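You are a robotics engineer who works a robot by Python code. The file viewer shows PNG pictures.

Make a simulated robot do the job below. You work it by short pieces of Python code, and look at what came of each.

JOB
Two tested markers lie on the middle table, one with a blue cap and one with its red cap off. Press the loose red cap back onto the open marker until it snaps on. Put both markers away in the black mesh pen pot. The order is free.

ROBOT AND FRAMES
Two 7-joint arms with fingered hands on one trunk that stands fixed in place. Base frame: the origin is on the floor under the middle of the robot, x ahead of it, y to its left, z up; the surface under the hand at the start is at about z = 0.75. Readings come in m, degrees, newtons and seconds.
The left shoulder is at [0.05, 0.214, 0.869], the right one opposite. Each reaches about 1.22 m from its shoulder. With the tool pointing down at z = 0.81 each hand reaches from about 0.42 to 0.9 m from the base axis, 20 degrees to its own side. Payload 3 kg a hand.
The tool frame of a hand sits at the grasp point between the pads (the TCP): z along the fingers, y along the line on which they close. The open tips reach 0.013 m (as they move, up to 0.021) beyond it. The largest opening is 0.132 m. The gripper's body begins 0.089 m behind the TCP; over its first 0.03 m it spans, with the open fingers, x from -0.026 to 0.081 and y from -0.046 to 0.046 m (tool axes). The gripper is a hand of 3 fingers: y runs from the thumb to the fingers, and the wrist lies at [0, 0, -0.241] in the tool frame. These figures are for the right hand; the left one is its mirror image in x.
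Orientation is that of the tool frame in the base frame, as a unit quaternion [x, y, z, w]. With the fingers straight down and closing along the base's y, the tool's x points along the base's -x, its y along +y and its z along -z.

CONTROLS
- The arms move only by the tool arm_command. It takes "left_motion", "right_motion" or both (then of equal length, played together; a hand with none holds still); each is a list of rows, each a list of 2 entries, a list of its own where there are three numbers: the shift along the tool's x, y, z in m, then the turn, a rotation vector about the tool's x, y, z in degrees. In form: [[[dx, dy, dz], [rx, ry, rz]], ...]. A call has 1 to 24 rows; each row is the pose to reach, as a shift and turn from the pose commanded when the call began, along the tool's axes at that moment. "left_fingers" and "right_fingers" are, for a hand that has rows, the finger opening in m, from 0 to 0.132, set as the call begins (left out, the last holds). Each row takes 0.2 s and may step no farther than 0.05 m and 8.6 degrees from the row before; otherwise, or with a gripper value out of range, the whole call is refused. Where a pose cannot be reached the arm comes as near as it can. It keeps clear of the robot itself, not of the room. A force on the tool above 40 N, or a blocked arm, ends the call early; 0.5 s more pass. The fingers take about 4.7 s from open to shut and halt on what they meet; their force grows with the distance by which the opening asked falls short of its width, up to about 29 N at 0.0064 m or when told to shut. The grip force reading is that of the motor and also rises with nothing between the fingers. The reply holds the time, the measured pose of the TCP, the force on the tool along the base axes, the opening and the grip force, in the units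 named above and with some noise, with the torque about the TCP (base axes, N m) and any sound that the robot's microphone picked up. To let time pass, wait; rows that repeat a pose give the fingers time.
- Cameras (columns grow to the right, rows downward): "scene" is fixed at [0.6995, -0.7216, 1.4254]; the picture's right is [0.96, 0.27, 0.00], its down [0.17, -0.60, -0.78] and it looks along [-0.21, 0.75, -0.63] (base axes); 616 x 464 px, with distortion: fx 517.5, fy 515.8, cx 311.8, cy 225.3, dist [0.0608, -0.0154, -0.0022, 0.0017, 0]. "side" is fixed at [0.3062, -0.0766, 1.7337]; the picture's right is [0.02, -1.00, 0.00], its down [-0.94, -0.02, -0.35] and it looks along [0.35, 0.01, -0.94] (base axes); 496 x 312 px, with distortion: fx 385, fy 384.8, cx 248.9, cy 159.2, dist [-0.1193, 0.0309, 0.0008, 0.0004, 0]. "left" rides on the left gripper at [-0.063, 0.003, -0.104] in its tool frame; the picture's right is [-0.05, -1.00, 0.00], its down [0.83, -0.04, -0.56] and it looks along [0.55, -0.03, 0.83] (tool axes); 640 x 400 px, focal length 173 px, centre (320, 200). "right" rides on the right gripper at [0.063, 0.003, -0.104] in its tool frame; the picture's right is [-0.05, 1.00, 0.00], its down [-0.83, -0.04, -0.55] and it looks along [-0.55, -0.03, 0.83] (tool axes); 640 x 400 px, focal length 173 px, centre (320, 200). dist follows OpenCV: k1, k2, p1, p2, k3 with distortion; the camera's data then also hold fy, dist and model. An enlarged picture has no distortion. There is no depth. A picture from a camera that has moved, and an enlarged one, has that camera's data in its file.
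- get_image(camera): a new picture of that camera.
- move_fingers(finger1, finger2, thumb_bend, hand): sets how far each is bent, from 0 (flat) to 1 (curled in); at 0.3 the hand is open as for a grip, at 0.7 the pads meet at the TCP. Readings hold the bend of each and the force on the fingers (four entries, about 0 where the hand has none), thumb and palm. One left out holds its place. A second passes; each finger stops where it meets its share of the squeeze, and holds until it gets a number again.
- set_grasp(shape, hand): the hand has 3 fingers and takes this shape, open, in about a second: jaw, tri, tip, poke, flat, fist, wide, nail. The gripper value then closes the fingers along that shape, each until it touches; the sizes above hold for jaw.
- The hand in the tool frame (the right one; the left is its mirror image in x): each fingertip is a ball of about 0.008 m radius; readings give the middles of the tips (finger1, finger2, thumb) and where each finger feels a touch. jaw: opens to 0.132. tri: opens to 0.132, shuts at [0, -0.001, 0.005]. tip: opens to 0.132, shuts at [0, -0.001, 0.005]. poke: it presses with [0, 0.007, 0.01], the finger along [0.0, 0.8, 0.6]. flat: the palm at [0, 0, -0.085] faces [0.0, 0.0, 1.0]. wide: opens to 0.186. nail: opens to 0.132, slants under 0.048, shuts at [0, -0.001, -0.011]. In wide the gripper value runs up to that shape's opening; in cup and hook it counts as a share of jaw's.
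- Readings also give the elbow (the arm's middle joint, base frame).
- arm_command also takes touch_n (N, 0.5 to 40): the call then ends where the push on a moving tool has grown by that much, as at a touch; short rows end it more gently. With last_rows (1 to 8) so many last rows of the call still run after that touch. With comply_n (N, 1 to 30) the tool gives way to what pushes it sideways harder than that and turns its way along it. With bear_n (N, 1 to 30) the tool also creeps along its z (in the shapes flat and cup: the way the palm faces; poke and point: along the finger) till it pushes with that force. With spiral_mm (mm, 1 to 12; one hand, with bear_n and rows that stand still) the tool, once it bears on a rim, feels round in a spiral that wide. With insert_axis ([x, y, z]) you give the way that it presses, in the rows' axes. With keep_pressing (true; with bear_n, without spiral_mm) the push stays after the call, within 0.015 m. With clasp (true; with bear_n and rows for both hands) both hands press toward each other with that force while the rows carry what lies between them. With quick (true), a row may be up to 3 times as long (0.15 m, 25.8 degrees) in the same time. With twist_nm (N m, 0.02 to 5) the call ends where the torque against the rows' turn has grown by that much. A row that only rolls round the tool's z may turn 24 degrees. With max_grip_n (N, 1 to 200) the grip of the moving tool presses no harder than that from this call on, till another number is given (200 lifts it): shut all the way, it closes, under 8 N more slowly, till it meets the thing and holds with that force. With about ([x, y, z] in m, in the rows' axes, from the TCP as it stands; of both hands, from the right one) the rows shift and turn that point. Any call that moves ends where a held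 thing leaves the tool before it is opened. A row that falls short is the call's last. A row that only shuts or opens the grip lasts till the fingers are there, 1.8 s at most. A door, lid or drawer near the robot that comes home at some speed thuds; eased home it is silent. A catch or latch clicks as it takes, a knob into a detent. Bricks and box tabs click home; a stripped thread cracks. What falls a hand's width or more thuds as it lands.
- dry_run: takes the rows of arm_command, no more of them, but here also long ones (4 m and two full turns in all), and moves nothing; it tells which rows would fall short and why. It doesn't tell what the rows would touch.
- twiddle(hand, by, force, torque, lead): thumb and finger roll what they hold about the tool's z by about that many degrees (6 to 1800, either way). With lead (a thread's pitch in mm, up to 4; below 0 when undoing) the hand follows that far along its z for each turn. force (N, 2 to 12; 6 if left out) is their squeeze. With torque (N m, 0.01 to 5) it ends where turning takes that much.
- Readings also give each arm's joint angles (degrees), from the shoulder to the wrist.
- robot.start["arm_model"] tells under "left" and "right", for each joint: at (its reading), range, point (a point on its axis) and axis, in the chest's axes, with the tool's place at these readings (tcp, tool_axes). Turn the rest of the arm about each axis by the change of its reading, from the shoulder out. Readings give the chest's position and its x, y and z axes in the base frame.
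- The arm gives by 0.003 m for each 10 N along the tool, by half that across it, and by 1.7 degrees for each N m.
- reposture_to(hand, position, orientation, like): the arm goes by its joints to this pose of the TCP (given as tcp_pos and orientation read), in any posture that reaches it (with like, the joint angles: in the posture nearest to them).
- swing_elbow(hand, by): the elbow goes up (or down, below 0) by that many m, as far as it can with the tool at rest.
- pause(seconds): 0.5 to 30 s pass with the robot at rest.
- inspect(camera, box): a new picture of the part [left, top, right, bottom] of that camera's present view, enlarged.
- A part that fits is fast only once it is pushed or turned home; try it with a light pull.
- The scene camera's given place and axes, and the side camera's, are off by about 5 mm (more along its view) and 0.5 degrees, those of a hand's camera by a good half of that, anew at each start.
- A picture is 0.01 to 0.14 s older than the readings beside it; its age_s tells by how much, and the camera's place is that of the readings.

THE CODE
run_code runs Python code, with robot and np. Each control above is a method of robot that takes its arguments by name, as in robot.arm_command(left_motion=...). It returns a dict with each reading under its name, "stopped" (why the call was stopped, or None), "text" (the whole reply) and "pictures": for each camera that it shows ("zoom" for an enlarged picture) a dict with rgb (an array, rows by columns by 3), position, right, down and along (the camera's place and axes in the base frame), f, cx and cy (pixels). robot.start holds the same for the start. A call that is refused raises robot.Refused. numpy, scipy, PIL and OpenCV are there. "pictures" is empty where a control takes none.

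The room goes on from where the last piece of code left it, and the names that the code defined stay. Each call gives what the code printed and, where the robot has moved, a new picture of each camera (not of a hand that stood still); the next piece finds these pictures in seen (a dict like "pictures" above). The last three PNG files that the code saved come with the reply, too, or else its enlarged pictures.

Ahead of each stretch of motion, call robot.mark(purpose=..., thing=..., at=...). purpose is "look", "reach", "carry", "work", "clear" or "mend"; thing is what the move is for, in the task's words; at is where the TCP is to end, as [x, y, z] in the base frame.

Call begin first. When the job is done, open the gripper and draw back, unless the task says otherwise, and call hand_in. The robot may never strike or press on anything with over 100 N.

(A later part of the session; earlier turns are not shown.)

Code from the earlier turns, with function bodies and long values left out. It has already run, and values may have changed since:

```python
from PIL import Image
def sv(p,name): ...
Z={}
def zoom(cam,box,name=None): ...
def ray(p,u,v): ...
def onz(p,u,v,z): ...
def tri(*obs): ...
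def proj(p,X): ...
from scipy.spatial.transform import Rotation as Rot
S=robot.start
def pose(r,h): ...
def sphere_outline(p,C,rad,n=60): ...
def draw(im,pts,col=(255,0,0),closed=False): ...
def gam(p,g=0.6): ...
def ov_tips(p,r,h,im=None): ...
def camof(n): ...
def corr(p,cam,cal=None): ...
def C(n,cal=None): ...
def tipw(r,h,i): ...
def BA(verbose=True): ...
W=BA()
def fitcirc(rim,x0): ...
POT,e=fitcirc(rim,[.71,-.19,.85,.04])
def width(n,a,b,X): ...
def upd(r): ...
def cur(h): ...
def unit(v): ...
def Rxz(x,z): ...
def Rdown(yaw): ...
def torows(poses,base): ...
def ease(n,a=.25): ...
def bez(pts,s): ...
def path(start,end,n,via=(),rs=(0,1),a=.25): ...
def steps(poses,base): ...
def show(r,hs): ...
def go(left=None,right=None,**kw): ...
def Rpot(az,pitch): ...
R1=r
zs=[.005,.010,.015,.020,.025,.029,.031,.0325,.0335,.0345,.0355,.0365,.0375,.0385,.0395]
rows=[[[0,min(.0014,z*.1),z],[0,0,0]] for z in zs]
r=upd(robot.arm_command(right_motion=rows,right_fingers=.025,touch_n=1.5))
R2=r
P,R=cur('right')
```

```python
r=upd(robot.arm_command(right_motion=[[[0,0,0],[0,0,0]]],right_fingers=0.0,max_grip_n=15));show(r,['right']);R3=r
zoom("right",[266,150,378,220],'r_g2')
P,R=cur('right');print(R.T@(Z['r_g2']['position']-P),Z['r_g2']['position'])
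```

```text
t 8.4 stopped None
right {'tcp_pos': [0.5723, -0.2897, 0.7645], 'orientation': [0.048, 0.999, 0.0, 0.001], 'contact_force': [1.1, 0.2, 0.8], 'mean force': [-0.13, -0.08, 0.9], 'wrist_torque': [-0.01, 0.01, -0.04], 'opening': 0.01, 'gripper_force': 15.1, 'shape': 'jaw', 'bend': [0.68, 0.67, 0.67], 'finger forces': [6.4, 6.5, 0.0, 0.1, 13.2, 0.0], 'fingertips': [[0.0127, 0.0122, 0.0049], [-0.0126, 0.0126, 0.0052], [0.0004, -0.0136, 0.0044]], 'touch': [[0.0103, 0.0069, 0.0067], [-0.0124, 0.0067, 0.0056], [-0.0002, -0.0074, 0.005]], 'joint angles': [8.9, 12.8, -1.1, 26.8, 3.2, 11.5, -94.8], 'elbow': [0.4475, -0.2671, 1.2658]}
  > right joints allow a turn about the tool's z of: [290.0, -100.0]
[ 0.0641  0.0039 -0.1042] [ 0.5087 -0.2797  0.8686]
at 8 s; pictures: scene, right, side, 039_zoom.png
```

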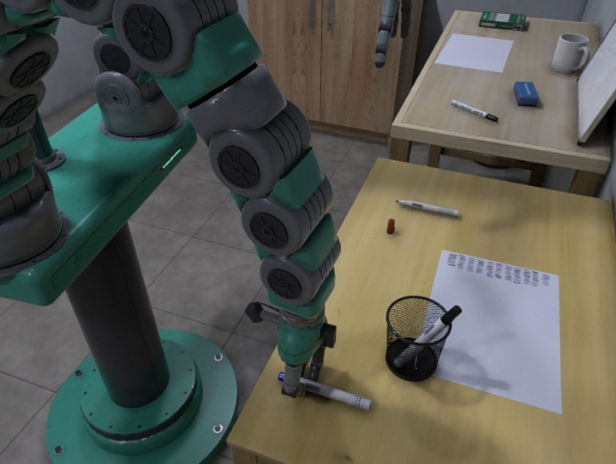

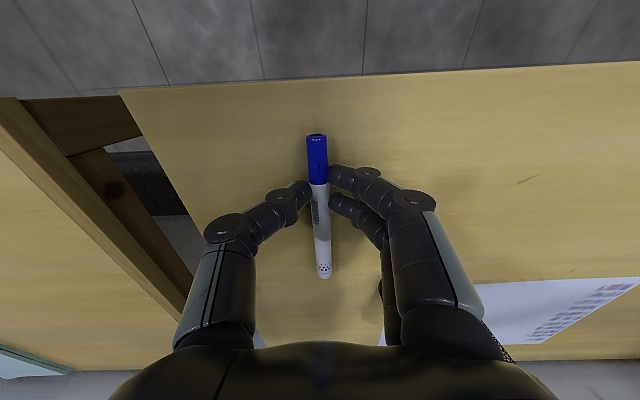

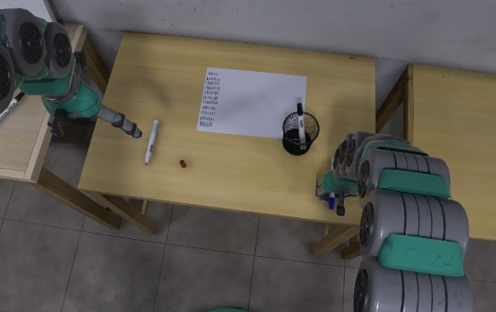

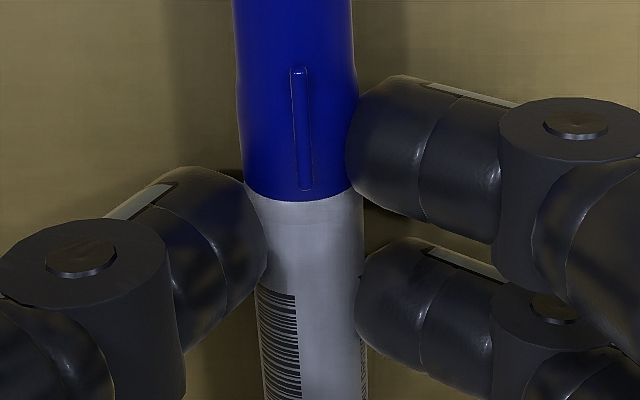

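```python
def nomcam(p,h):
    # hand camera expressed in its tool frame (mount averaged over readings)
    q=dict(p);q['position'],q['right'],q['down'],q['along']=MOUNT[h];return q
def mount(h,pairs):
    A=[]
    for p,r in pairs:
        P,R=pose(r,h);A.append([R.T@(p['position']-P),R.T@p['right'],R.T@p['down'],R.T@p['along']])
    return np.mean(A,0)
MOUNT={'right':mount('right',[(S['pictures']['right'],S),(Z['r_pre'],R1),(Z['r_g'],R2)]),'left':mount('left',[(S['pictures']['left'],S)])}
print(MOUNT)
def T(p,h): return corr(nomcam(Z[p] if isinstance(p,str) else p,h),h)
def onplane(p,u,v,ax,val):
    o,d=ray(p,u,v);return o+d*(val-o[ax])/d[ax]
pt=T(seen['right'],'right')
print('DIP',onplane(pt,368,173,0,.022),'PIP',onplane(pt,414,196,0,.024),'thumb',onplane(pt,280,195,0,.011),onplane(pt,222,225,0,.012))
print('ends',onplane(pt,316.5,136,2,.0068),onplane(pt,324,275,2,.0068))
TABLE=.750
BLK=(np.array([.7025,-.2159,.7568]),np.array([.7717,-.1922,.878]))
def seg(a,b,n=14): return np.linspace(a,b,n)
def handpts(op):
    y=op/2+.008;out=[]
    for x,s in((.012,1),(-.012,1),(0,-1)):
        ch=[np.array([x,s*y,.005]),np.array([x,s*(y+.018),-.008]),np.array([x,s*(y*.7+.043),-.030]),np.array([x,s*.033,-.085])]
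        for (a,b),rr in zip(zip(ch,ch[1:]),(.0095,.012,.014)):
            out+=[np.r_[q,rr] for q in seg(a,b,6)]
    return np.array(out)
def dseg(Q,a,b):
    d=b-a;t=np.clip((Q-a)@d/(d@d),0,1);return np.linalg.norm(Q-a-t[:,None]*d,axis=1)
def clear_blue(P,R):
    H=handpts(.026);Q=P+H[:,:3]@R.T
    c1=(dseg(Q,*BLK)-H[:,3]-.008).min()
    rr=np.linalg.norm(Q[:,:2]-POT[:2],axis=1)
    c2=(np.hypot(rr-POT[3],np.maximum(Q[:,2]-POT[2],0))-H[:,3]-.002).min()
    M=P+seg(np.array([-.103,0,.0068]),np.array([.038,0,.0068]),30)@R.T
    c3=(dseg(M,*BLK)-.015).min()
    m=M[M[:,2]<POT[2]];c4=((.037+(m[:,2]-.75)/.097*.006)-np.linalg.norm(m[:,:2]-POT[:2],axis=1)-.0075).min() if len(m) else 1
    return np.array([c1,c2,c3,c4]),M[0]
from scipy.optimize import minimize
for az in (45,60,75,90):
  for pitch in (5,10,15,20):
    R=Rpot(az,pitch);z=.764-(R@[-.103,0,.0068])[2]
    best=max(((min(clear_blue(np.array([x,y,z]),R)[0]),x,y) for x in np.arange(.69,.74,.002) for y in np.arange(-.21,-.16,.002)))
    print(az,pitch,np.round([best[1],best[2],z],4),*clear_blue(np.array([best[1],best[2],z]),R))
```

```text
{'right': array([[ 0.0632,  0.0029, -0.1045],
       [-0.0504,  0.9988, -0.0013],
       [-0.8315, -0.0427, -0.5539],
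       [-0.5532, -0.0268,  0.8326]]), 'left': array([[-0.0603,  0.0027, -0.1028],
       [-0.0518, -0.9987, -0.0015],
       [ 0.829 , -0.0422, -0.5576],
       [ 0.5568, -0.0301,  0.8302]])}
DIP [ 0.022   0.0295 -0.0133] PIP [ 0.024   0.0422 -0.0426] thumb [ 0.011  -0.0235 -0.0155] [ 0.012  -0.0462 -0.0427]
ends [0.0395 0.0003 0.0068] [-0.1067 -0.0005  0.0068]
45 5 [ 0.716  -0.166   0.8672] [-0.0009 -0.002   0.0284 -0.0019] [ 0.7144 -0.1676  0.764 ]
45 10 [ 0.714  -0.168   0.8666] [0.0018 0.0013 0.023  0.0017] [ 0.7061 -0.1759  0.764 ]
45 15 [ 0.714  -0.168   0.8653] [0.0022 0.0023 0.0179 0.0027] [ 0.6998 -0.1822  0.764 ]
45 20 [ 0.714  -0.17    0.8631] [0.0027 0.0017 0.0123 0.0013] [ 0.6936 -0.1904  0.764 ]
60 5 [ 0.708  -0.168   0.8672] [-0.0016 -0.002   0.0283 -0.0022] [ 0.7069 -0.1699  0.764 ]
60 10 [ 0.704  -0.172   0.8666] [0.003  0.0012 0.0188 0.0016] [ 0.6984 -0.1817  0.764 ]
60 15 [ 0.706  -0.172   0.8653] [0.0015 0.0018 0.0122 0.0032] [ 0.696  -0.1894  0.764 ]
60 20 [ 0.706  -0.174   0.8631] [0.0017 0.0015 0.0061 0.0007] [ 0.6916 -0.199   0.764 ]
75 5 [ 0.698  -0.176   0.8672] [-0.0003 -0.0025  0.0225 -0.0014] [ 0.6974 -0.1781  0.764 ]
75 10 [ 0.698  -0.178   0.8666] [0.0014 0.0009 0.0131 0.0022] [ 0.6951 -0.1888  0.764 ]
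75 15 [ 0.698  -0.178   0.8653] [0.0017 0.002  0.0066 0.0018] [ 0.6928 -0.1974  0.764 ]
75 20 [ 0.7    -0.178   0.8631] [-0.      0.0017  0.0006  0.0008] [ 0.6925 -0.2059  0.764 ]
90 5 [ 0.692  -0.184   0.8672] [-0.0027 -0.0027  0.0167 -0.0016] [ 0.692  -0.1862  0.764 ]
90 10 [ 0.692  -0.188   0.8666] [0.0006 0.0003 0.0057 0.0011] [ 0.692  -0.1992  0.764 ]
90 15 [ 0.692  -0.186   0.8653] [0.0002 0.0023 0.0008 0.0003] [ 0.692  -0.2061  0.764 ]
90 20 [ 0.692  -0.182   0.8631] [-0.0017  0.004  -0.0014 -0.0012] [ 0.692  -0.2108  0.764 ]
at 8 s; pictures: none, as the robot has not moved
```

```python
def clear_blue(P,R,op=.021):
    H=handpts(op);Q=P+H[:,:3]@R.T
    c1=(dseg(Q,*BLK)-H[:,3]-.008).min()
    rr=np.linalg.norm(Q[:,:2]-POT[:2],axis=1)
    c2=(np.hypot(rr-POT[3],np.maximum(Q[:,2]-POT[2],0))-H[:,3]-.002).min()
    M=P+seg(np.array([-.105,0,.0068]),np.array([.038,0,.0068]),30)@R.T
    c3=(dseg(M,*BLK)-.015).min()
    m=M[M[:,2]<POT[2]];c4=(np.abs((.037+(m[:,2]-.75)/.097*.006)-np.linalg.norm(m[:,:2]-POT[:2],axis=1))-.0075).min() if len(m) else 1
    return np.array([c1,c2,c3,c4]),M[0]
for ze in(.764,.768):
 for az in (50,60,70):
  for pitch in (12,16):
    R=Rpot(az,pitch);z=ze-(R@[-.105,0,.0068])[2]
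    best=max(((min(clear_blue(np.array([x,y,z]),R)[0]),x,y) for x in np.arange(.69,.73,.001) for y in np.arange(-.19,-.16,.001)))
    print(az,pitch,np.round([best[1],best[2],z],4),*clear_blue(np.array([best[1],best[2],z]),R))
RB=Rpot(60,14);PB=np.array([.705,-.174,.869])
PBup=PB+RB[:,0]*.100
st=cur('right')
ps=path(st,(PBup,RB),24,via=[st[0]+[0,0,.12],st[0]+[0.0,0.02,.22],PBup+[-.05,-.03,.02]],rs=(.09,.97),a=.15)
print(steps(ps,st))
for P,R in ps: print(P,*clear_blue(P,R))
print(robot.dry_run(right_motion=torows(ps,st))['text'])
```

```text
50 12 [ 0.712  -0.17    0.8681] [0.0036 0.0034 0.018  0.0036] [ 0.7022 -0.1816  0.764 ]
50 16 [ 0.712  -0.17    0.8668] [0.0038 0.0041 0.0138 0.0038] [ 0.6976 -0.1872  0.764 ]
60 12 [ 0.707  -0.172   0.8681] [0.0033 0.0035 0.0152 0.0035] [ 0.6994 -0.1851  0.764 ]
60 16 [ 0.707  -0.173   0.8668] [0.0034 0.0037 0.0095 0.004 ] [ 0.6958 -0.1924  0.764 ]
70 12 [ 0.701  -0.176   0.8681] [0.0039 0.0036 0.0115 0.0034] [ 0.6958 -0.1903  0.764 ]
70 16 [ 0.702  -0.177   0.8668] [0.0035 0.0035 0.0053 0.0034] [ 0.6943 -0.1981  0.764 ]
50 12 [ 0.712  -0.172   0.8721] [0.006  0.0059 0.0158 0.0061] [ 0.7022 -0.1836  0.768 ]
50 16 [ 0.713  -0.174   0.8708] [0.0059 0.0059 0.0098 0.0066] [ 0.6986 -0.1912  0.768 ]
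60 12 [ 0.707  -0.175   0.8721] [0.0057 0.0057 0.0123 0.0061] [ 0.6994 -0.1881  0.768 ]
60 16 [ 0.708  -0.177   0.8708] [0.0054 0.0057 0.0059 0.006 ] [ 0.6968 -0.1964  0.768 ]
70 12 [ 0.702  -0.179   0.8721] [0.006  0.0056 0.0086 0.0054] [ 0.6968 -0.1933  0.768 ]
70 16 [ 0.703  -0.177   0.8708] [0.0048 0.0067 0.0053 0.0046] [ 0.6953 -0.1981  0.768 ]
(np.float64(0.021207198967419575), np.float64(7.027247229848786))
[ 0.5723 -0.2897  0.7696] [0.1003 0.0754 0.0729 0.0647] [ 0.6768 -0.2998  0.763 ]
[ 0.5723 -0.2896  0.7809] [0.1047 0.0754 0.0743 0.0639] [ 0.6768 -0.2996  0.7743]
[ 0.5724 -0.289   0.7981] [0.1105 0.0751 0.0786 0.0623] [ 0.677  -0.2991  0.7915]
[ 0.5729 -0.2877  0.8193] [0.1184 0.0717 0.0887 0.065 ] [ 0.6765 -0.3031  0.8097]
[ 0.5739 -0.2856  0.8397] [0.1264 0.0704 0.1    0.0703] [ 0.6753 -0.3093  0.8248]
[ 0.5755 -0.2827  0.859 ] [0.1332 0.0745 0.1096 0.0744] [ 0.6738 -0.314   0.8382]
[ 0.578  -0.2789  0.8771] [0.1384 0.0801 0.1174 1.    ] [ 0.6723 -0.3171  0.85  ]
[ 0.5814 -0.2742  0.8937] [0.1416 0.0845 0.1231 1.    ] [ 0.6708 -0.3184  0.8601]
[ 0.5858 -0.2686  0.9089] [0.1433 0.09   0.1266 1.    ] [ 0.6696 -0.3178  0.8685]
[ 0.5912 -0.2622  0.9226] [0.1435 0.0946 0.1278 1.    ] [ 0.6687 -0.3153  0.8752]
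[ 0.5976 -0.2549  0.9346] [0.1426 0.0973 0.1269 1.    ] [ 0.6683 -0.311   0.8804]
[ 0.6051 -0.2469  0.9451] [0.1403 0.0999 0.1237 1.    ] [ 0.6684 -0.3047  0.884 ]
[ 0.6136 -0.2382  0.9539] [0.1357 0.1021 0.1184 1.    ] [ 0.6692 -0.2966  0.8863]
[ 0.623  -0.229   0.9611] [0.1304 0.1039 0.1112 1.    ] [ 0.6707 -0.2867  0.8872]
[ 0.6332 -0.2194  0.9667] [0.1241 0.1055 0.1024 1.    ] [ 0.6728 -0.2753  0.8869]
[ 0.6441 -0.2095  0.9708] [0.1172 0.1067 0.0922 1.    ] [ 0.6757 -0.2625  0.8855]
[ 0.6555 -0.1995  0.9734] [0.1095 0.1078 0.0812 1.    ] [ 0.6791 -0.2485  0.8833]
[ 0.6672 -0.1896  0.9746] [0.1012 0.1084 0.07   1.    ] [ 0.6831 -0.2335  0.8803]
[ 0.679  -0.1801  0.9745] [0.0926 0.1082 0.0596 1.    ] [ 0.6876 -0.2179  0.8766]
[ 0.6907 -0.1711  0.9732] [0.0839 0.106  0.0512 1.    ] [ 0.6924 -0.202   0.8726]
[ 0.7018 -0.1631  0.9709] [0.0753 0.1019 0.0463 1.    ] [ 0.6973 -0.1864  0.8684]
[ 0.71   -0.1575  0.9686] [0.0687 0.098  0.0455 1.    ] [ 0.7011 -0.1744  0.8651]
[ 0.715  -0.1543  0.9668] [0.0654 0.0959 0.0429 1.    ] [ 0.7056 -0.1706  0.8633]
[ 0.7171 -0.153   0.966 ] [0.0641 0.095  0.0416 1.    ] [ 0.7077 -0.1693  0.8625]
every row is in reach
right fingertips at the last pose, as now bent (base frame): [[0.731, -0.15, 0.976], [0.728, -0.155, 0.953], [0.707, -0.141, 0.965]]
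at 8 s; pictures: scene, side
```

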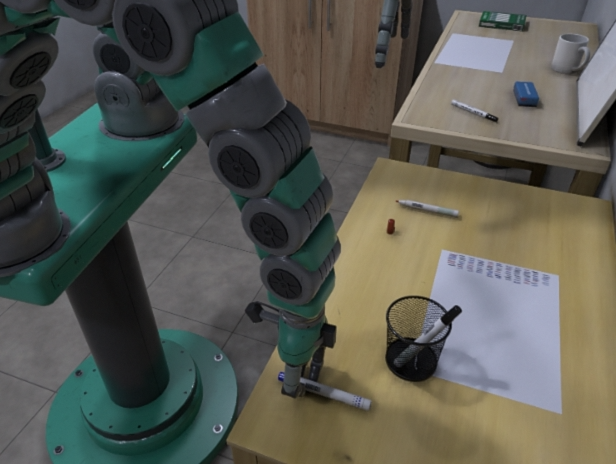

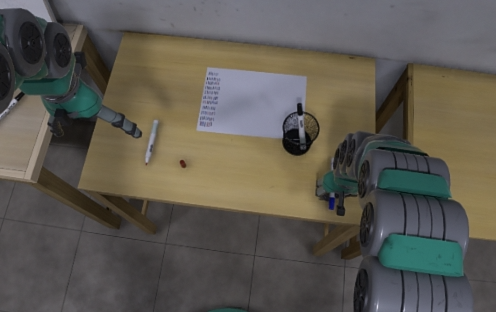

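```python
RB=Rpot(60,13);PB=np.array([.707,-.174,.870])
PBup=PB+[0,-.002,.100]
st=cur('right')
ps=path(st,(PBup,RB),23,via=[st[0]+[0,0,.12],st[0]+[0.0,0.02,.22],PBup+[-.05,-.03,.02]],rs=(.08,.98),a=.17)
print(steps(ps,st),min(min(clear_blue(P,R)[0]) for P,R in ps))
robot.mark(purpose="carry",thing="marker with the blue cap",at=PB.tolist())
r=go(right=ps);R4=r
zoom("right",[256,160,400,320],'r_hov')
zoom("scene",[330,200,510,390],'s_hov')
zoom("side",[245,85,365,165],'d_hov')
zoom("left",[490,0,640,110],'l_hov')
def circ(c,rad,n=60): return [np.array(c)+rad*np.array([np.cos(t),np.sin(t),0]) for t in np.linspace(0,2*np.pi,n)]
P,R=cur('right')
for i,n in enumerate(['r_hov','s_hov','d_hov']):
    pc=C(n);im=ov_tips(pc,r,'right')
    draw(im,[proj(pc,q) for q in circ(POT[:3],POT[3])],(0,255,0))
    draw(im,[proj(pc,P+R@q) for q in ([-.105,0,.0068],[.038,0,.0068])],(0,255,0))
    Image.fromarray(im).save(f'o{i}.png')
```

```text
(np.float64(0.02185672467648922), np.float64(7.332508917577517)) 0.04343408955409557
t 13.5 stopped None
right {'tcp_pos': [0.7052, -0.174, 0.9702], 'orientation': [0.678, 0.393, 0.536, -0.313], 'contact_force': [-0.4, -0.3, 0.2], 'wrist_torque': [0.0, 0.01, 0.05], 'opening': 0.0099, 'gripper_force': 14.8, 'shape': 'jaw', 'bend': [0.68, 0.67, 0.67], 'finger forces': [6.2, 6.7, 0.0, 0.1, 13.1, 0.0], 'fingertips': [[0.0127, 0.0122, 0.0049], [-0.0126, 0.0126, 0.0052], [0.0004, -0.0136, 0.0044]], 'touch': [[0.0112, 0.0064, 0.007], [-0.0108, 0.0067, 0.0056], [0.0005, -0.0075, 0.0048]], 'joint angles': [4.8, 13.5, 26.6, 23.7, 44.7, 19.7, -42.9], 'elbow': [0.3806, -0.4526, 1.2015]}
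  > right joints allow a turn about the tool's z of: [220.0, -130.0]
at 13 s; pictures: scene, right, side, o0.png, o1.png, o2.png
```

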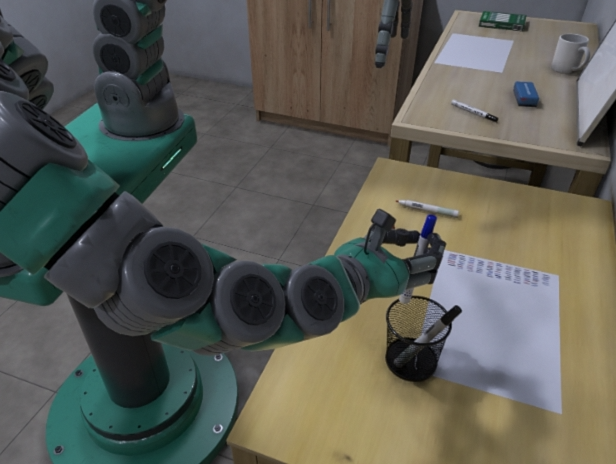

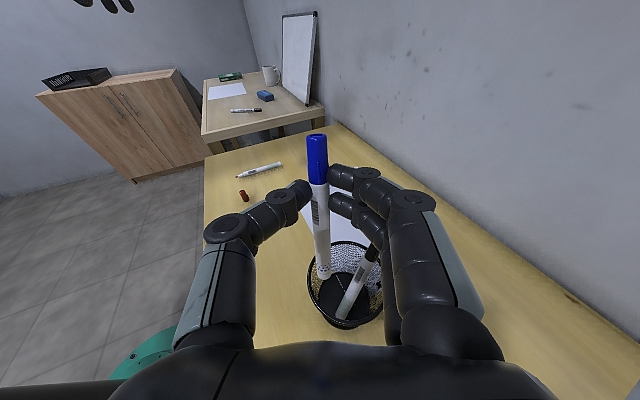

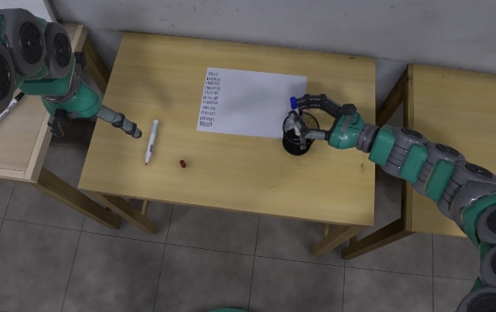

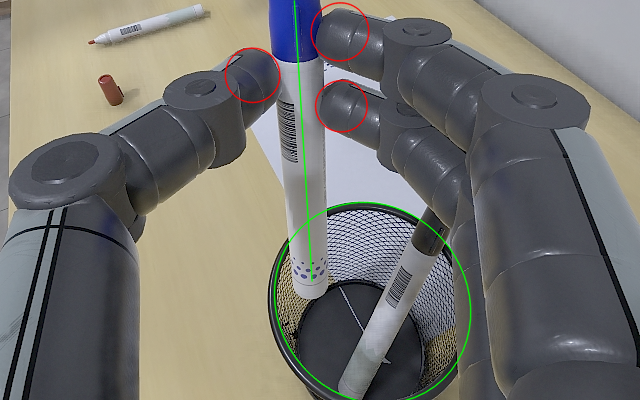

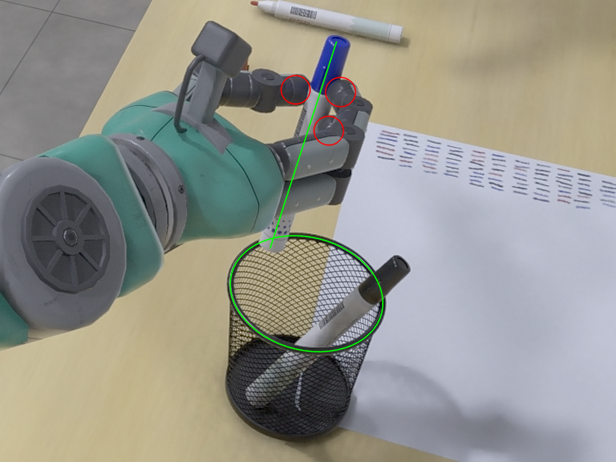

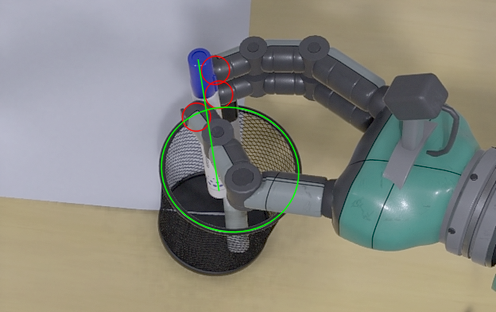

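```python
st=cur('right')
ps=path(st,(st[0]+[.0005,0,-.100],st[1]),10,a=.35)
r=go(right=ps);R5=r
zoom("right",[240,130,432,270],'r_in')
zoom("scene",[350,260,510,390],'s_in')
zoom("left",[490,0,640,110],'l_in')
```

```text
t 15.9 stopped None
right {'tcp_pos': [0.7055, -0.1735, 0.8707], 'orientation': [0.678, 0.393, 0.537, -0.313], 'contact_force': [1.5, 0.4, 0.0], 'wrist_torque': [0.01, -0.04, -0.03], 'opening': 0.0099, 'gripper_force': 15.4, 'shape': 'jaw', 'bend': [0.67, 0.67, 0.67], 'finger forces': [5.7, 7.0, 0.1, 0.0, 13.0, 0.0], 'fingertips': [[0.0127, 0.0122, 0.0049], [-0.0126, 0.0126, 0.0052], [0.0004, -0.0136, 0.0044]], 'touch': [[0.0112, 0.0071, 0.0071], [-0.0108, 0.007, 0.006], [-0.0002, -0.0074, 0.0048]], 'joint angles': [2.6, 17.5, 28.1, 23.1, 48.5, 20.5, -54.3], 'elbow': [0.4111, -0.4531, 1.1298]}
  > right joints allow a turn about the tool's z of: [230.0, -120.0]
at 16 s; pictures: scene, right, side, 050_zoom.png, 051_zoom.png, 052_zoom.png
```

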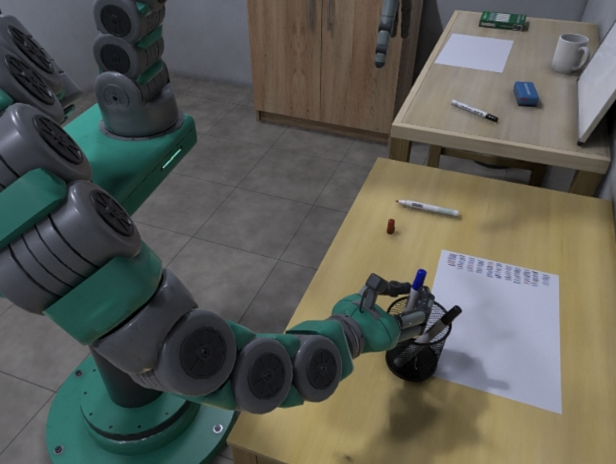

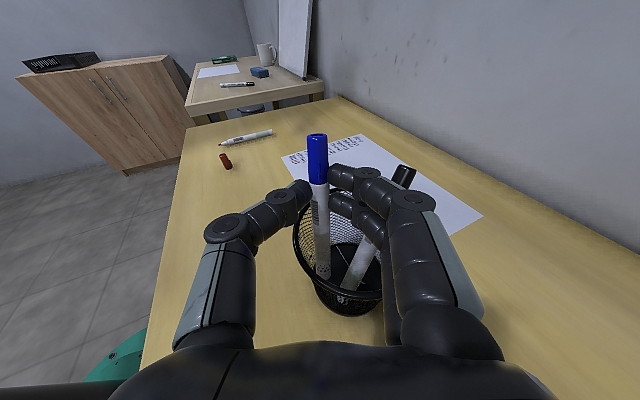

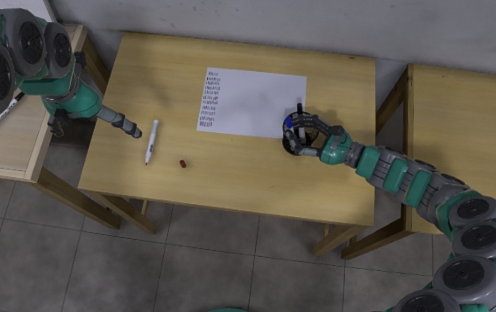

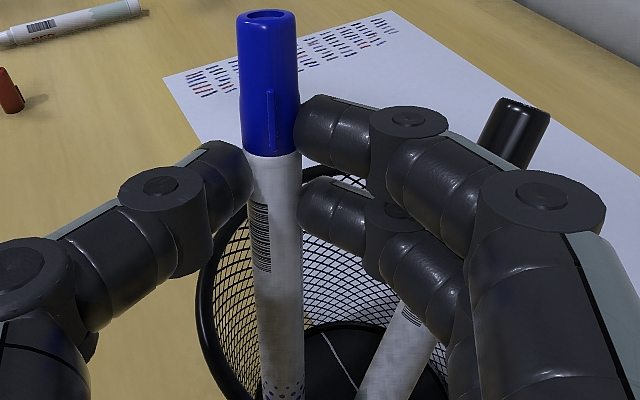

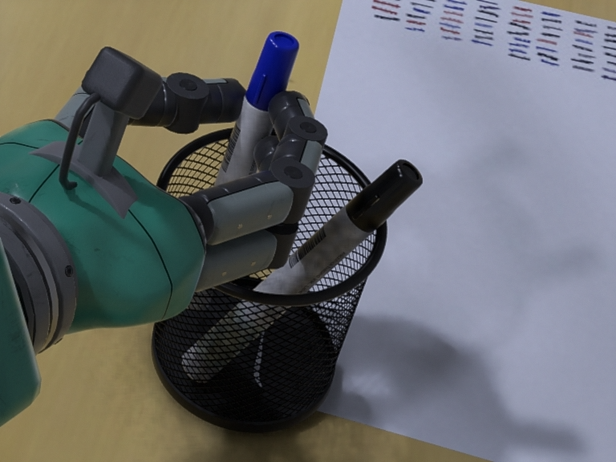

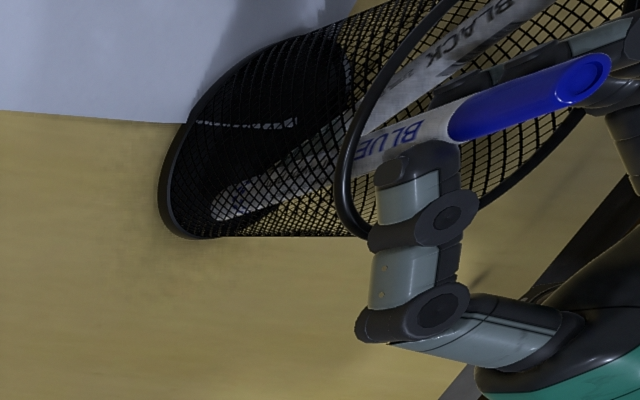

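```python
robot.mark(purpose="clear",thing="marker with the blue cap",at=[.675,-.20,.94])
r=upd(robot.arm_command(right_motion=[[[0,0,0],[0,0,0]]],right_fingers=0.024));show(r,['right']);R6=r
zoom("right",[240,130,432,290],'r_in2')
zoom("scene",[350,260,510,390],'s_in2')
zoom("left",[490,0,640,110],'l_in2')
```

```text
t 17.1 stopped None
right {'tcp_pos': [0.7056, -0.1734, 0.8709], 'orientation': [0.678, 0.393, 0.536, -0.313], 'contact_force': [0.2, 0.5, -0.2], 'mean force': [-0.34, 0.02, -0.3], 'wrist_torque': [-0.02, 0.01, 0.01], 'opening': 0.0226, 'gripper_force': 0.0, 'shape': 'jaw', 'bend': [0.63, 0.63, 0.63], 'finger forces': [0.0, 0.1, 0.0, 0.0, 0.1, 0.1], 'fingertips': [[0.0113, 0.0179, 0.0053], [-0.0118, 0.0197, 0.0045], [0.0001, -0.0213, 0.0041]], 'joint angles': [2.6, 17.4, 28.1, 23.1, 48.5, 20.5, -54.2], 'elbow': [0.4111, -0.4531, 1.1298]}
  > right joints allow a turn about the tool's z of: [230.0, -120.0]
at 17 s; pictures: scene, right, side, 055_zoom.png, 056_zoom.png, 057_zoom.png
```

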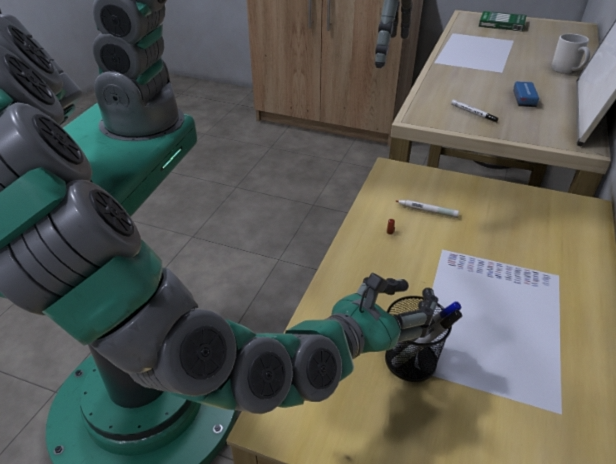

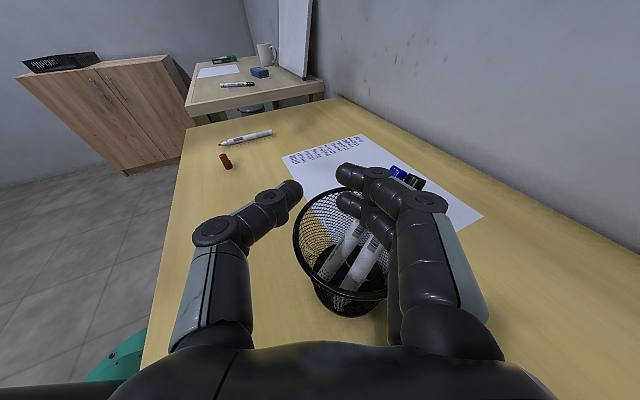

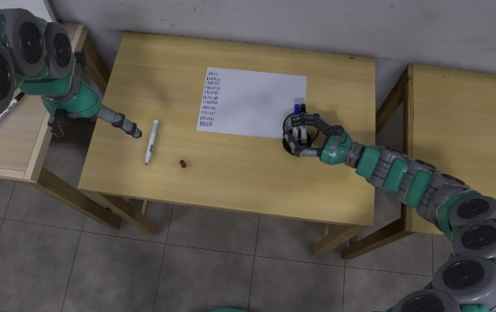

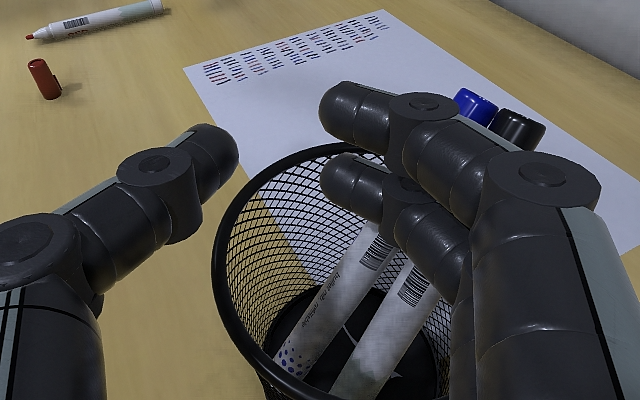

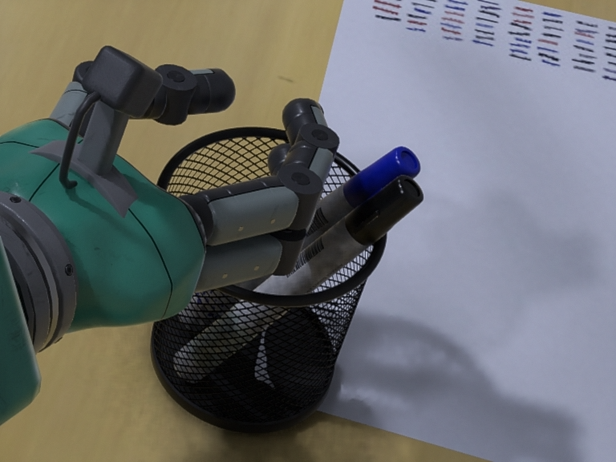

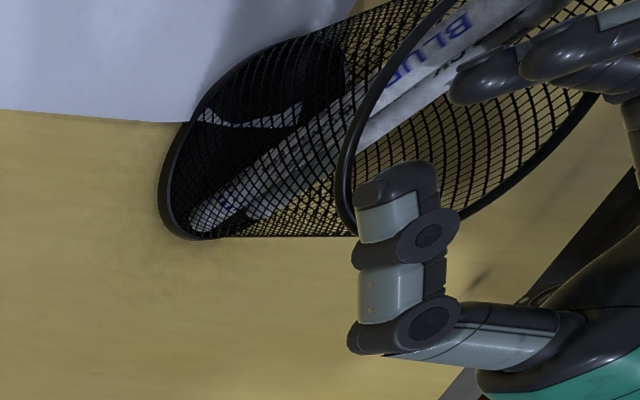

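```python
def RL(az,pitch=0):
    a,p=np.radians([az,pitch]);return Rxz([0,0,-1],[np.cos(a)*np.cos(p),np.sin(a)*np.cos(p),-np.sin(p)])
st=cur('left')
GL=np.array([.7011,.2012,.80])
pl=[(bez([st[0],GL+[0,0,.12],GL],s),Rdown(-3.9-181.6*s2)) for s,s2 in zip(ease(24,.25),ease(24,.11))]
print(steps(pl,st))
for az in(-60,-75,-90):
    ps=pl[3::4]+[(GL-[0,0,.035],pl[-1][1]),(GL+[0,0,.05],pl[-1][1]),(np.array([.69,.21,.885]),RL(az))]
    print(az,robot.dry_run(left_motion=torows(ps,st))['text'])
zoom("left",[100,40,260,140],'l_tab');zoom("side",[0,140,100,203],'d_tab');zoom("scene",[365,90,465,165],'s_tab')
```

```text
(np.float64(0.019288347260123385), np.float64(8.343491208092116))
-60 left hand would fall short: row 6, 7, 8, 9 (row 6: joint 7 at its end (1 is at the shoulder); short by 0.006 m and 88.0 degrees; another posture of the arm reaches the last pose)
left fingertips at the last pose, as now bent (base frame): [[0.755, 0.243, 0.896], [0.755, 0.243, 0.872], [0.626, 0.169, 0.884]]
-75 left hand would fall short: row 6, 7, 8, 9 (row 6: joint 7 at its end (1 is at the shoulder); short by 0.006 m and 88.0 degrees; another posture of the arm reaches the last pose)
left fingertips at the last pose, as now bent (base frame): [[0.762, 0.224, 0.896], [0.762, 0.224, 0.872], [0.617, 0.187, 0.884]]
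-90 left hand would fall short: row 6, 7, 8, 9 (row 6: joint 7 at its end (1 is at the shoulder); short by 0.006 m and 88.0 degrees; another posture of the arm reaches the last pose)
left fingertips at the last pose, as now bent (base frame): [[0.763, 0.205, 0.896], [0.763, 0.205, 0.872], [0.614, 0.206, 0.884]]
at 17 s; pictures: scene, side, 062_zoom.png, 063_zoom.png, 064_zoom.png
```

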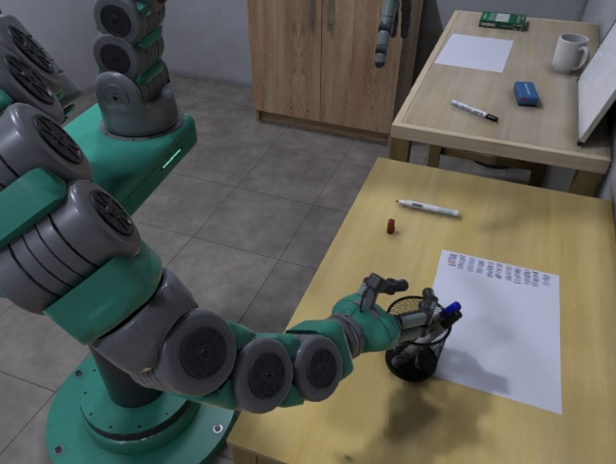

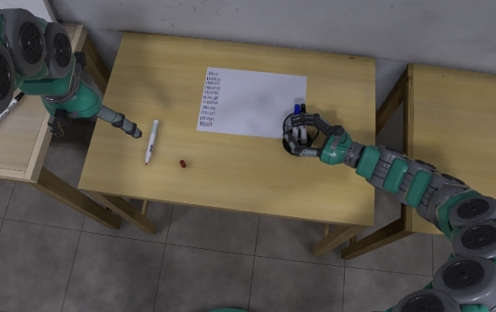

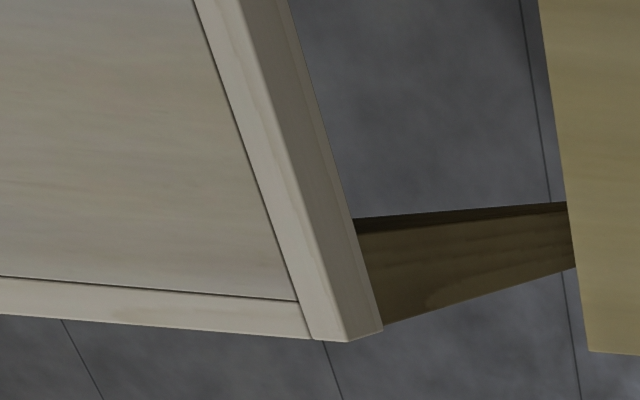

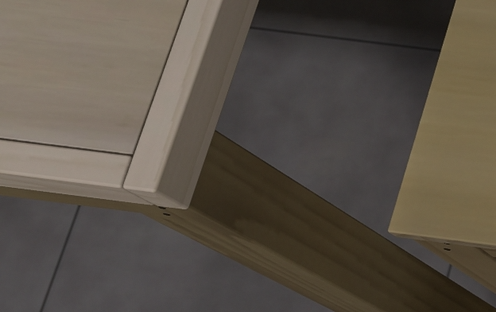

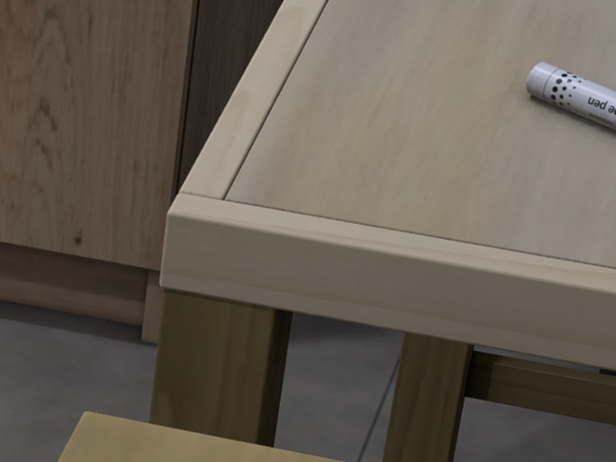

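```python
def torows(poses,base):
    P0,R0=base;out=[];prev=np.zeros(3)
    for P,R in poses:
        v=Rot.from_matrix(R0.T@R).as_rotvec();n=np.linalg.norm(v)
        if n>1e-6:
            w=v/n*(n-2*np.pi)
            if np.linalg.norm(w-prev)<np.linalg.norm(v-prev): v=w
        prev=v;out.append([(R0.T@(P-P0)).round(5).tolist(),np.degrees(v).round(3).tolist()])
    return out
X,e=tri((C('l_tab'),298,301),(C('d_tab'),132,155),(C('s_tab'),224,199));print('left table inner corner',X,e)
print(onz(C('l_tab'),349,341,X[2]),onz(C('l_tab'),245,0,X[2]))
for az in(-60,-75,-90):
    rot=path((GL+[0,0,.05],pl[-1][1]),(np.array([.69,.19,.92]),RL(az)),12)
    ps=pl[3::4]+[(GL-[0,0,.035],pl[-1][1]),(GL+[0,0,.05],pl[-1][1])]+rot
    print(az,robot.dry_run(left_motion=torows(ps,st))['text'])
```

```text
left table inner corner [0.6069 0.5343 0.7785] [0.0006 0.0005 0.0003]
[0.5859 0.5146 0.7785] [0.7299 0.4978 0.7785]
-60 every row is in reach
left fingertips at the last pose, as now bent (base frame): [[0.756, 0.223, 0.931], [0.755, 0.223, 0.907], [0.626, 0.149, 0.919]]
-75 every row is in reach
left fingertips at the last pose, as now bent (base frame): [[0.762, 0.204, 0.931], [0.762, 0.204, 0.907], [0.618, 0.167, 0.919]]
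-90 left hand would fall short: row 15, 16, 17, 18 (row 15: joint 6 at its end (1 is at the shoulder); short by 0.007 m and 14.0 degrees; another posture of the arm reaches the last pose)
left fingertips at the last pose, as now bent (base frame): [[0.763, 0.185, 0.931], [0.763, 0.185, 0.907], [0.614, 0.186, 0.919]]
at 17 s; pictures: scene, side
```

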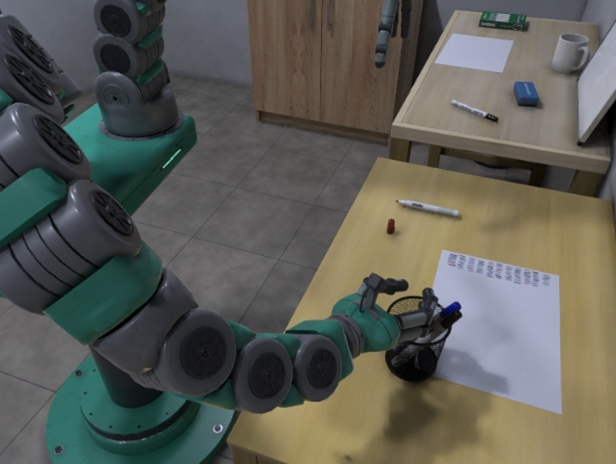

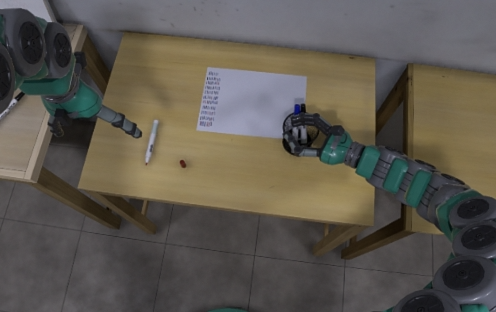

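```python
st=cur('right');e=st[0]+[-.015,0,.06]
robot.mark(purpose="clear",thing="marker with the blue cap",at=e.round(3).tolist())
r=go(right=path(st,(e,st[1]),5,via=[st[0]+[-.003,0,.035]],a=.35));R7=r
st=cur('left')
GL=np.array([.7011,.2012,.795])
pl=[(bez([st[0],GL+[0,0,.12],GL],s),Rdown(-3.9-181.6*s2)) for s,s2 in zip(ease(24,.2),ease(24,.11))]
print(steps(pl,st));d=robot.dry_run(left_motion=torows(pl,st));print(d['text'])
assert 'every row' in d['text']
robot.mark(purpose="reach",thing="open marker",at=[.7011,.2012,.7645])
r=go(left=pl,left_fingers=.030);L1=r
zoom("left",[224,95,416,275],'l_pre')
pc=C('l_pre');im=ov_tips(pc,r,'left')
draw(im,[proj(pc,W['rtip']),proj(pc,[.774,.1939,.7585])],(0,255,0))
Image.fromarray(im).save('o1.png')
zoom("left",[262,150,374,220],'l_pre2')
Image.fromarray(ov_tips(C('l_pre2'),r,'left')).save('o2.png')
zoom("scene",[370,160,480,242],'s_lpre')
Image.fromarray(ov_tips(C('s_lpre'),r,'left')).save('o3.png')
```

```text
t 18.6 stopped None
right {'tcp_pos': [0.6907, -0.1712, 0.9316], 'orientation': [0.679, 0.391, 0.537, -0.312], 'contact_force': [0.4, 0.6, 0.5], 'wrist_torque': [-0.03, 0.02, 0.0], 'opening': 0.0232, 'gripper_force': 0.0, 'shape': 'jaw', 'bend': [0.63, 0.63, 0.63], 'finger forces': [0.0, 0.1, 0.0, 0.0, 0.1, 0.0], 'fingertips': [[0.013, 0.0193, 0.0047], [-0.0118, 0.0197, 0.0045], [0.0001, -0.0213, 0.0041]], 'joint angles': [6.6, 14.6, 26.7, 24.8, 46.6, 19.2, -49.8], 'elbow': [0.3868, -0.4585, 1.1747]}
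  > right joints allow a turn about the tool's z of: [230.0, -130.0]
(np.float64(0.019088745013918475), np.float64(8.343491208092116))
every row is in reach
left fingertips at the last pose, as now bent (base frame): [[0.681, 0.128, 0.789], [0.705, 0.126, 0.789], [0.707, 0.276, 0.79]]
t 23.8 stopped None
left {'tcp_pos': [0.7018, 0.2005, 0.7937], 'orientation': [0.999, -0.048, -0.001, 0.001], 'contact_force': [0.4, 0.5, -0.4], 'wrist_torque': [0.03, 0.01, 0.01], 'opening': 0.0296, 'gripper_force': 0.1, 'shape': 'jaw', 'bend': [0.61, 0.61, 0.61], 'finger forces': [0.1, 0.0, 0.0, 0.0, 0.1, 0.0], 'fingertips': [[-0.0123, 0.0224, 0.0057], [0.0119, 0.0233, 0.0052], [0.0003, -0.0242, 0.0045]], 'joint angles': [-15.4, 16.9, 12.6, 17.1, -18.1, 19.8, -90.6], 'elbow': [0.5052, 0.2197, 1.2385]}
  > left joints allow a turn about the tool's z of: [80.0, -270.0]
at 24 s; pictures: scene, right, left, side, o1.png, o2.png, o3.png
```

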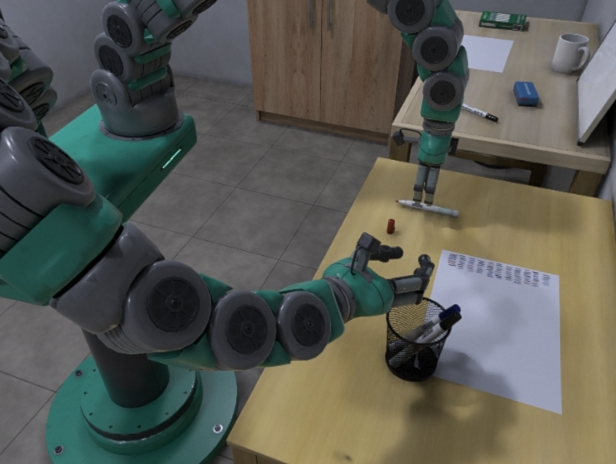

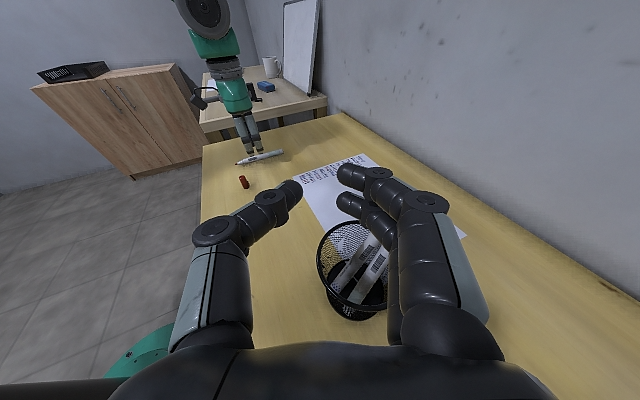

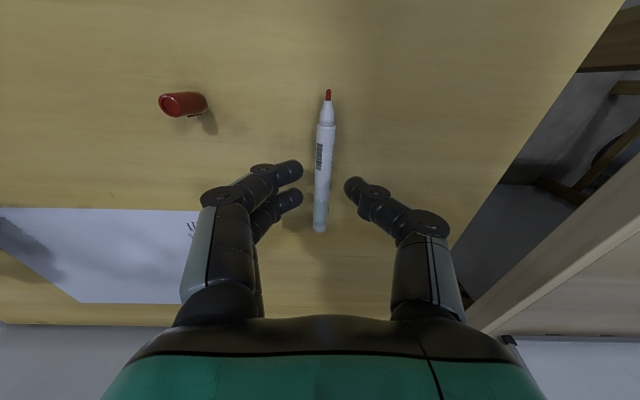

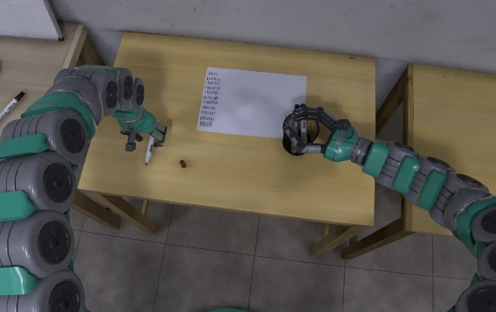

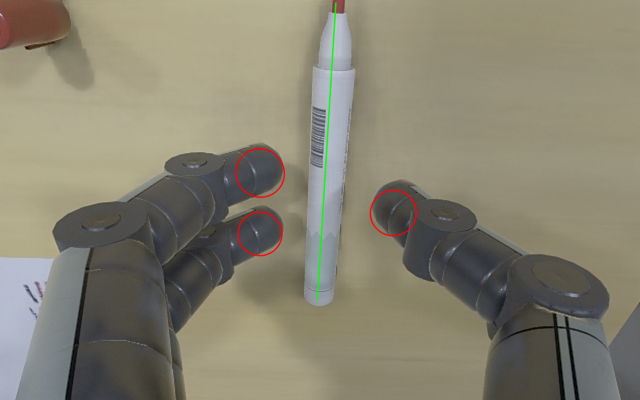

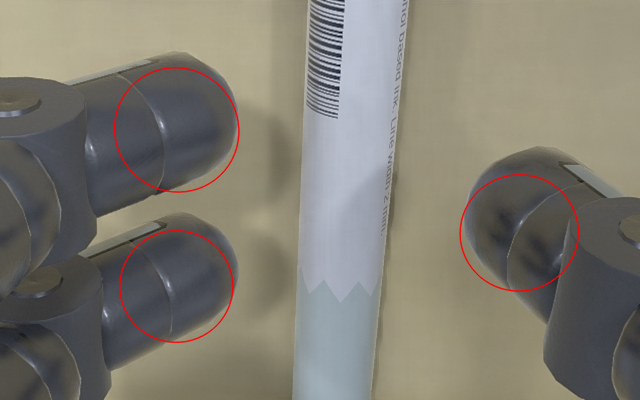

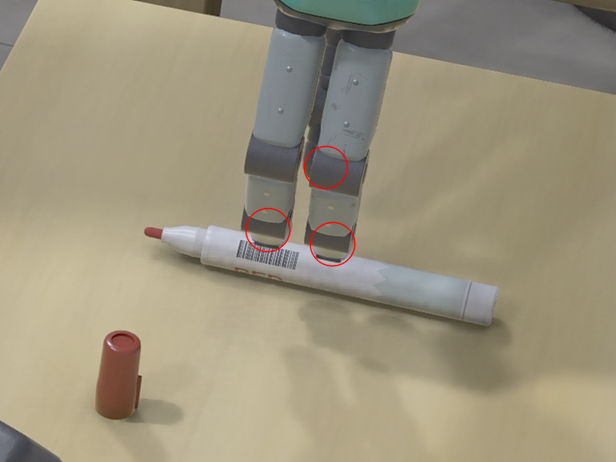

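```python
P,R=cur('left');print(R.T@(Z['l_pre']['position']-P))
MOUNT['left']=mount('left',[(S['pictures']['left'],S),(Z['l_pre'],L1)]);print(MOUNT['left'])
for uv in [(338.5,3),(333.5,70),(327,180),(319,295)]:
    print(onplane(T('l_pre','left'),*uv,2,P[2]-.7575), onz(C('l_pre'),*uv,.7575))
zoom("left",[136,70,248,140],'l_cap2')
zoom("left",[272,75,384,145],'l_tip2')
```

```text
[-0.0647  0.0027 -0.1054]
[[-0.0625  0.0027 -0.1041]
 [-0.0516 -0.9987 -0.0002]
 [ 0.8298 -0.0427 -0.5565]
 [ 0.5557 -0.0289  0.8309]]
[-0.0587 -0.0018  0.0362] [0.6411 0.2079 0.7575]
[-0.0379 -0.0016  0.0362] [0.662  0.2057 0.7575]
[ 0.0057 -0.0018  0.0362] [0.7058 0.2017 0.7575]
[ 0.0714 -0.0016  0.0362] [0.7714 0.1952 0.7575]
at 24 s; pictures: 077_zoom.png, 078_zoom.png
```

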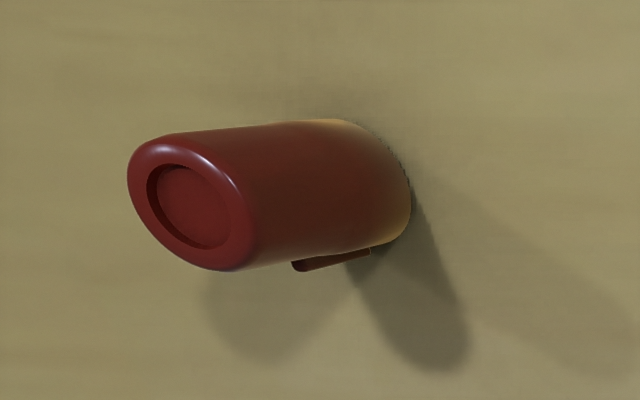

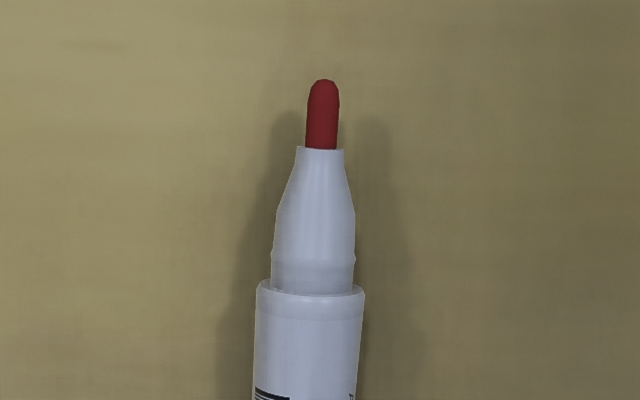

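```python
MOUNT['left'][0]=[-.063,.003,-.1043];MOUNT['right'][0]=[.063,.003,-.1043]
zs=[.005,.010,.015,.020,.0235,.0255,.027,.028,.029,.030,.031,.032,.033,.034]
rows=[[[0,-min(.0012,z*.1),z],[0,0,0]] for z in zs]
r=upd(robot.arm_command(left_motion=rows,left_fingers=.024,touch_n=1.5));show(r,['left']);L2=r
zoom("left",[262,150,374,220],'l_g')
if r['stopped'] and abs(r['left_tcp_pos'][2]-.7645)<.003:
    r=upd(robot.arm_command(left_motion=[[[0,0,0.0006],[0,0,0]]]*5,left_fingers=0.0));show(r,['left']);L3=r
    zoom("left",[262,150,374,220],'l_g2')
    zoom("left",[248,70,408,170],'l_g3')
```

```text
t 26.7 stopped stopped in row 12 (left hand): the force on the tool changed by as much as was asked; the commanded pose now lies on the row's line, as far along as the tool got
left {'tcp_pos': [0.7, 0.2018, 0.7655], 'orientation': [0.999, -0.048, -0.001, 0.001], 'contact_force': [0.1, -0.2, -0.5], 'wrist_torque': [0.0, -0.02, -0.01], 'opening': 0.0241, 'gripper_force': 0.0, 'shape': 'jaw', 'bend': [0.63, 0.63, 0.63], 'finger forces': [0.0, 0.1, 0.0, 0.0, 0.4, 0.1], 'fingertips': [[-0.0118, 0.0203, 0.0052], [0.0118, 0.0197, 0.0054], [0.0003, -0.0207, 0.0037]], 'touch': [None, None, [0.0014, -0.0226, 0.0148]], 'joint angles': [-15.1, 17.6, 12.7, 17.5, -18.1, 18.6, -90.5], 'elbow': [0.512, 0.2194, 1.2183]}
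  > left joints allow a turn about the tool's z of: [80.0, -270.0]
  > stopped in row 12 (left hand): the force on the tool changed by as much as was asked; the commanded pose now lies on the row's line, as far along as the tool got
t 28.7 stopped None
left {'tcp_pos': [0.6999, 0.2019, 0.765], 'orientation': [0.999, -0.048, -0.001, 0.001], 'contact_force': [-0.2, 0.7, 1.7], 'mean force': [0.47, 0.39, 1.69], 'wrist_torque': [0.01, 0.02, 0.02], 'opening': 0.0108, 'gripper_force': 29.0, 'shape': 'jaw', 'bend': [0.68, 0.68, 0.67], 'finger forces': [13.2, 13.2, 0.0, 0.0, 26.7, 0.0], 'fingertips': [[-0.012, 0.0124, 0.005], [0.0114, 0.0123, 0.0048], [-0.0004, -0.0131, 0.0026]], 'touch': [[-0.0112, 0.007, 0.006], [0.0124, 0.0078, 0.0056], [-0.0004, -0.0073, 0.0046]], 'joint angles': [-15.1, 17.6, 12.7, 17.5, -18.1, 18.6, -90.6], 'elbow': [0.5122, 0.2187, 1.2191]}
  > left joints allow a turn about the tool's z of: [80.0, -270.0]
at 29 s; pictures: scene, left, side, 080_zoom.png, 082_zoom.png, 083_zoom.png
```

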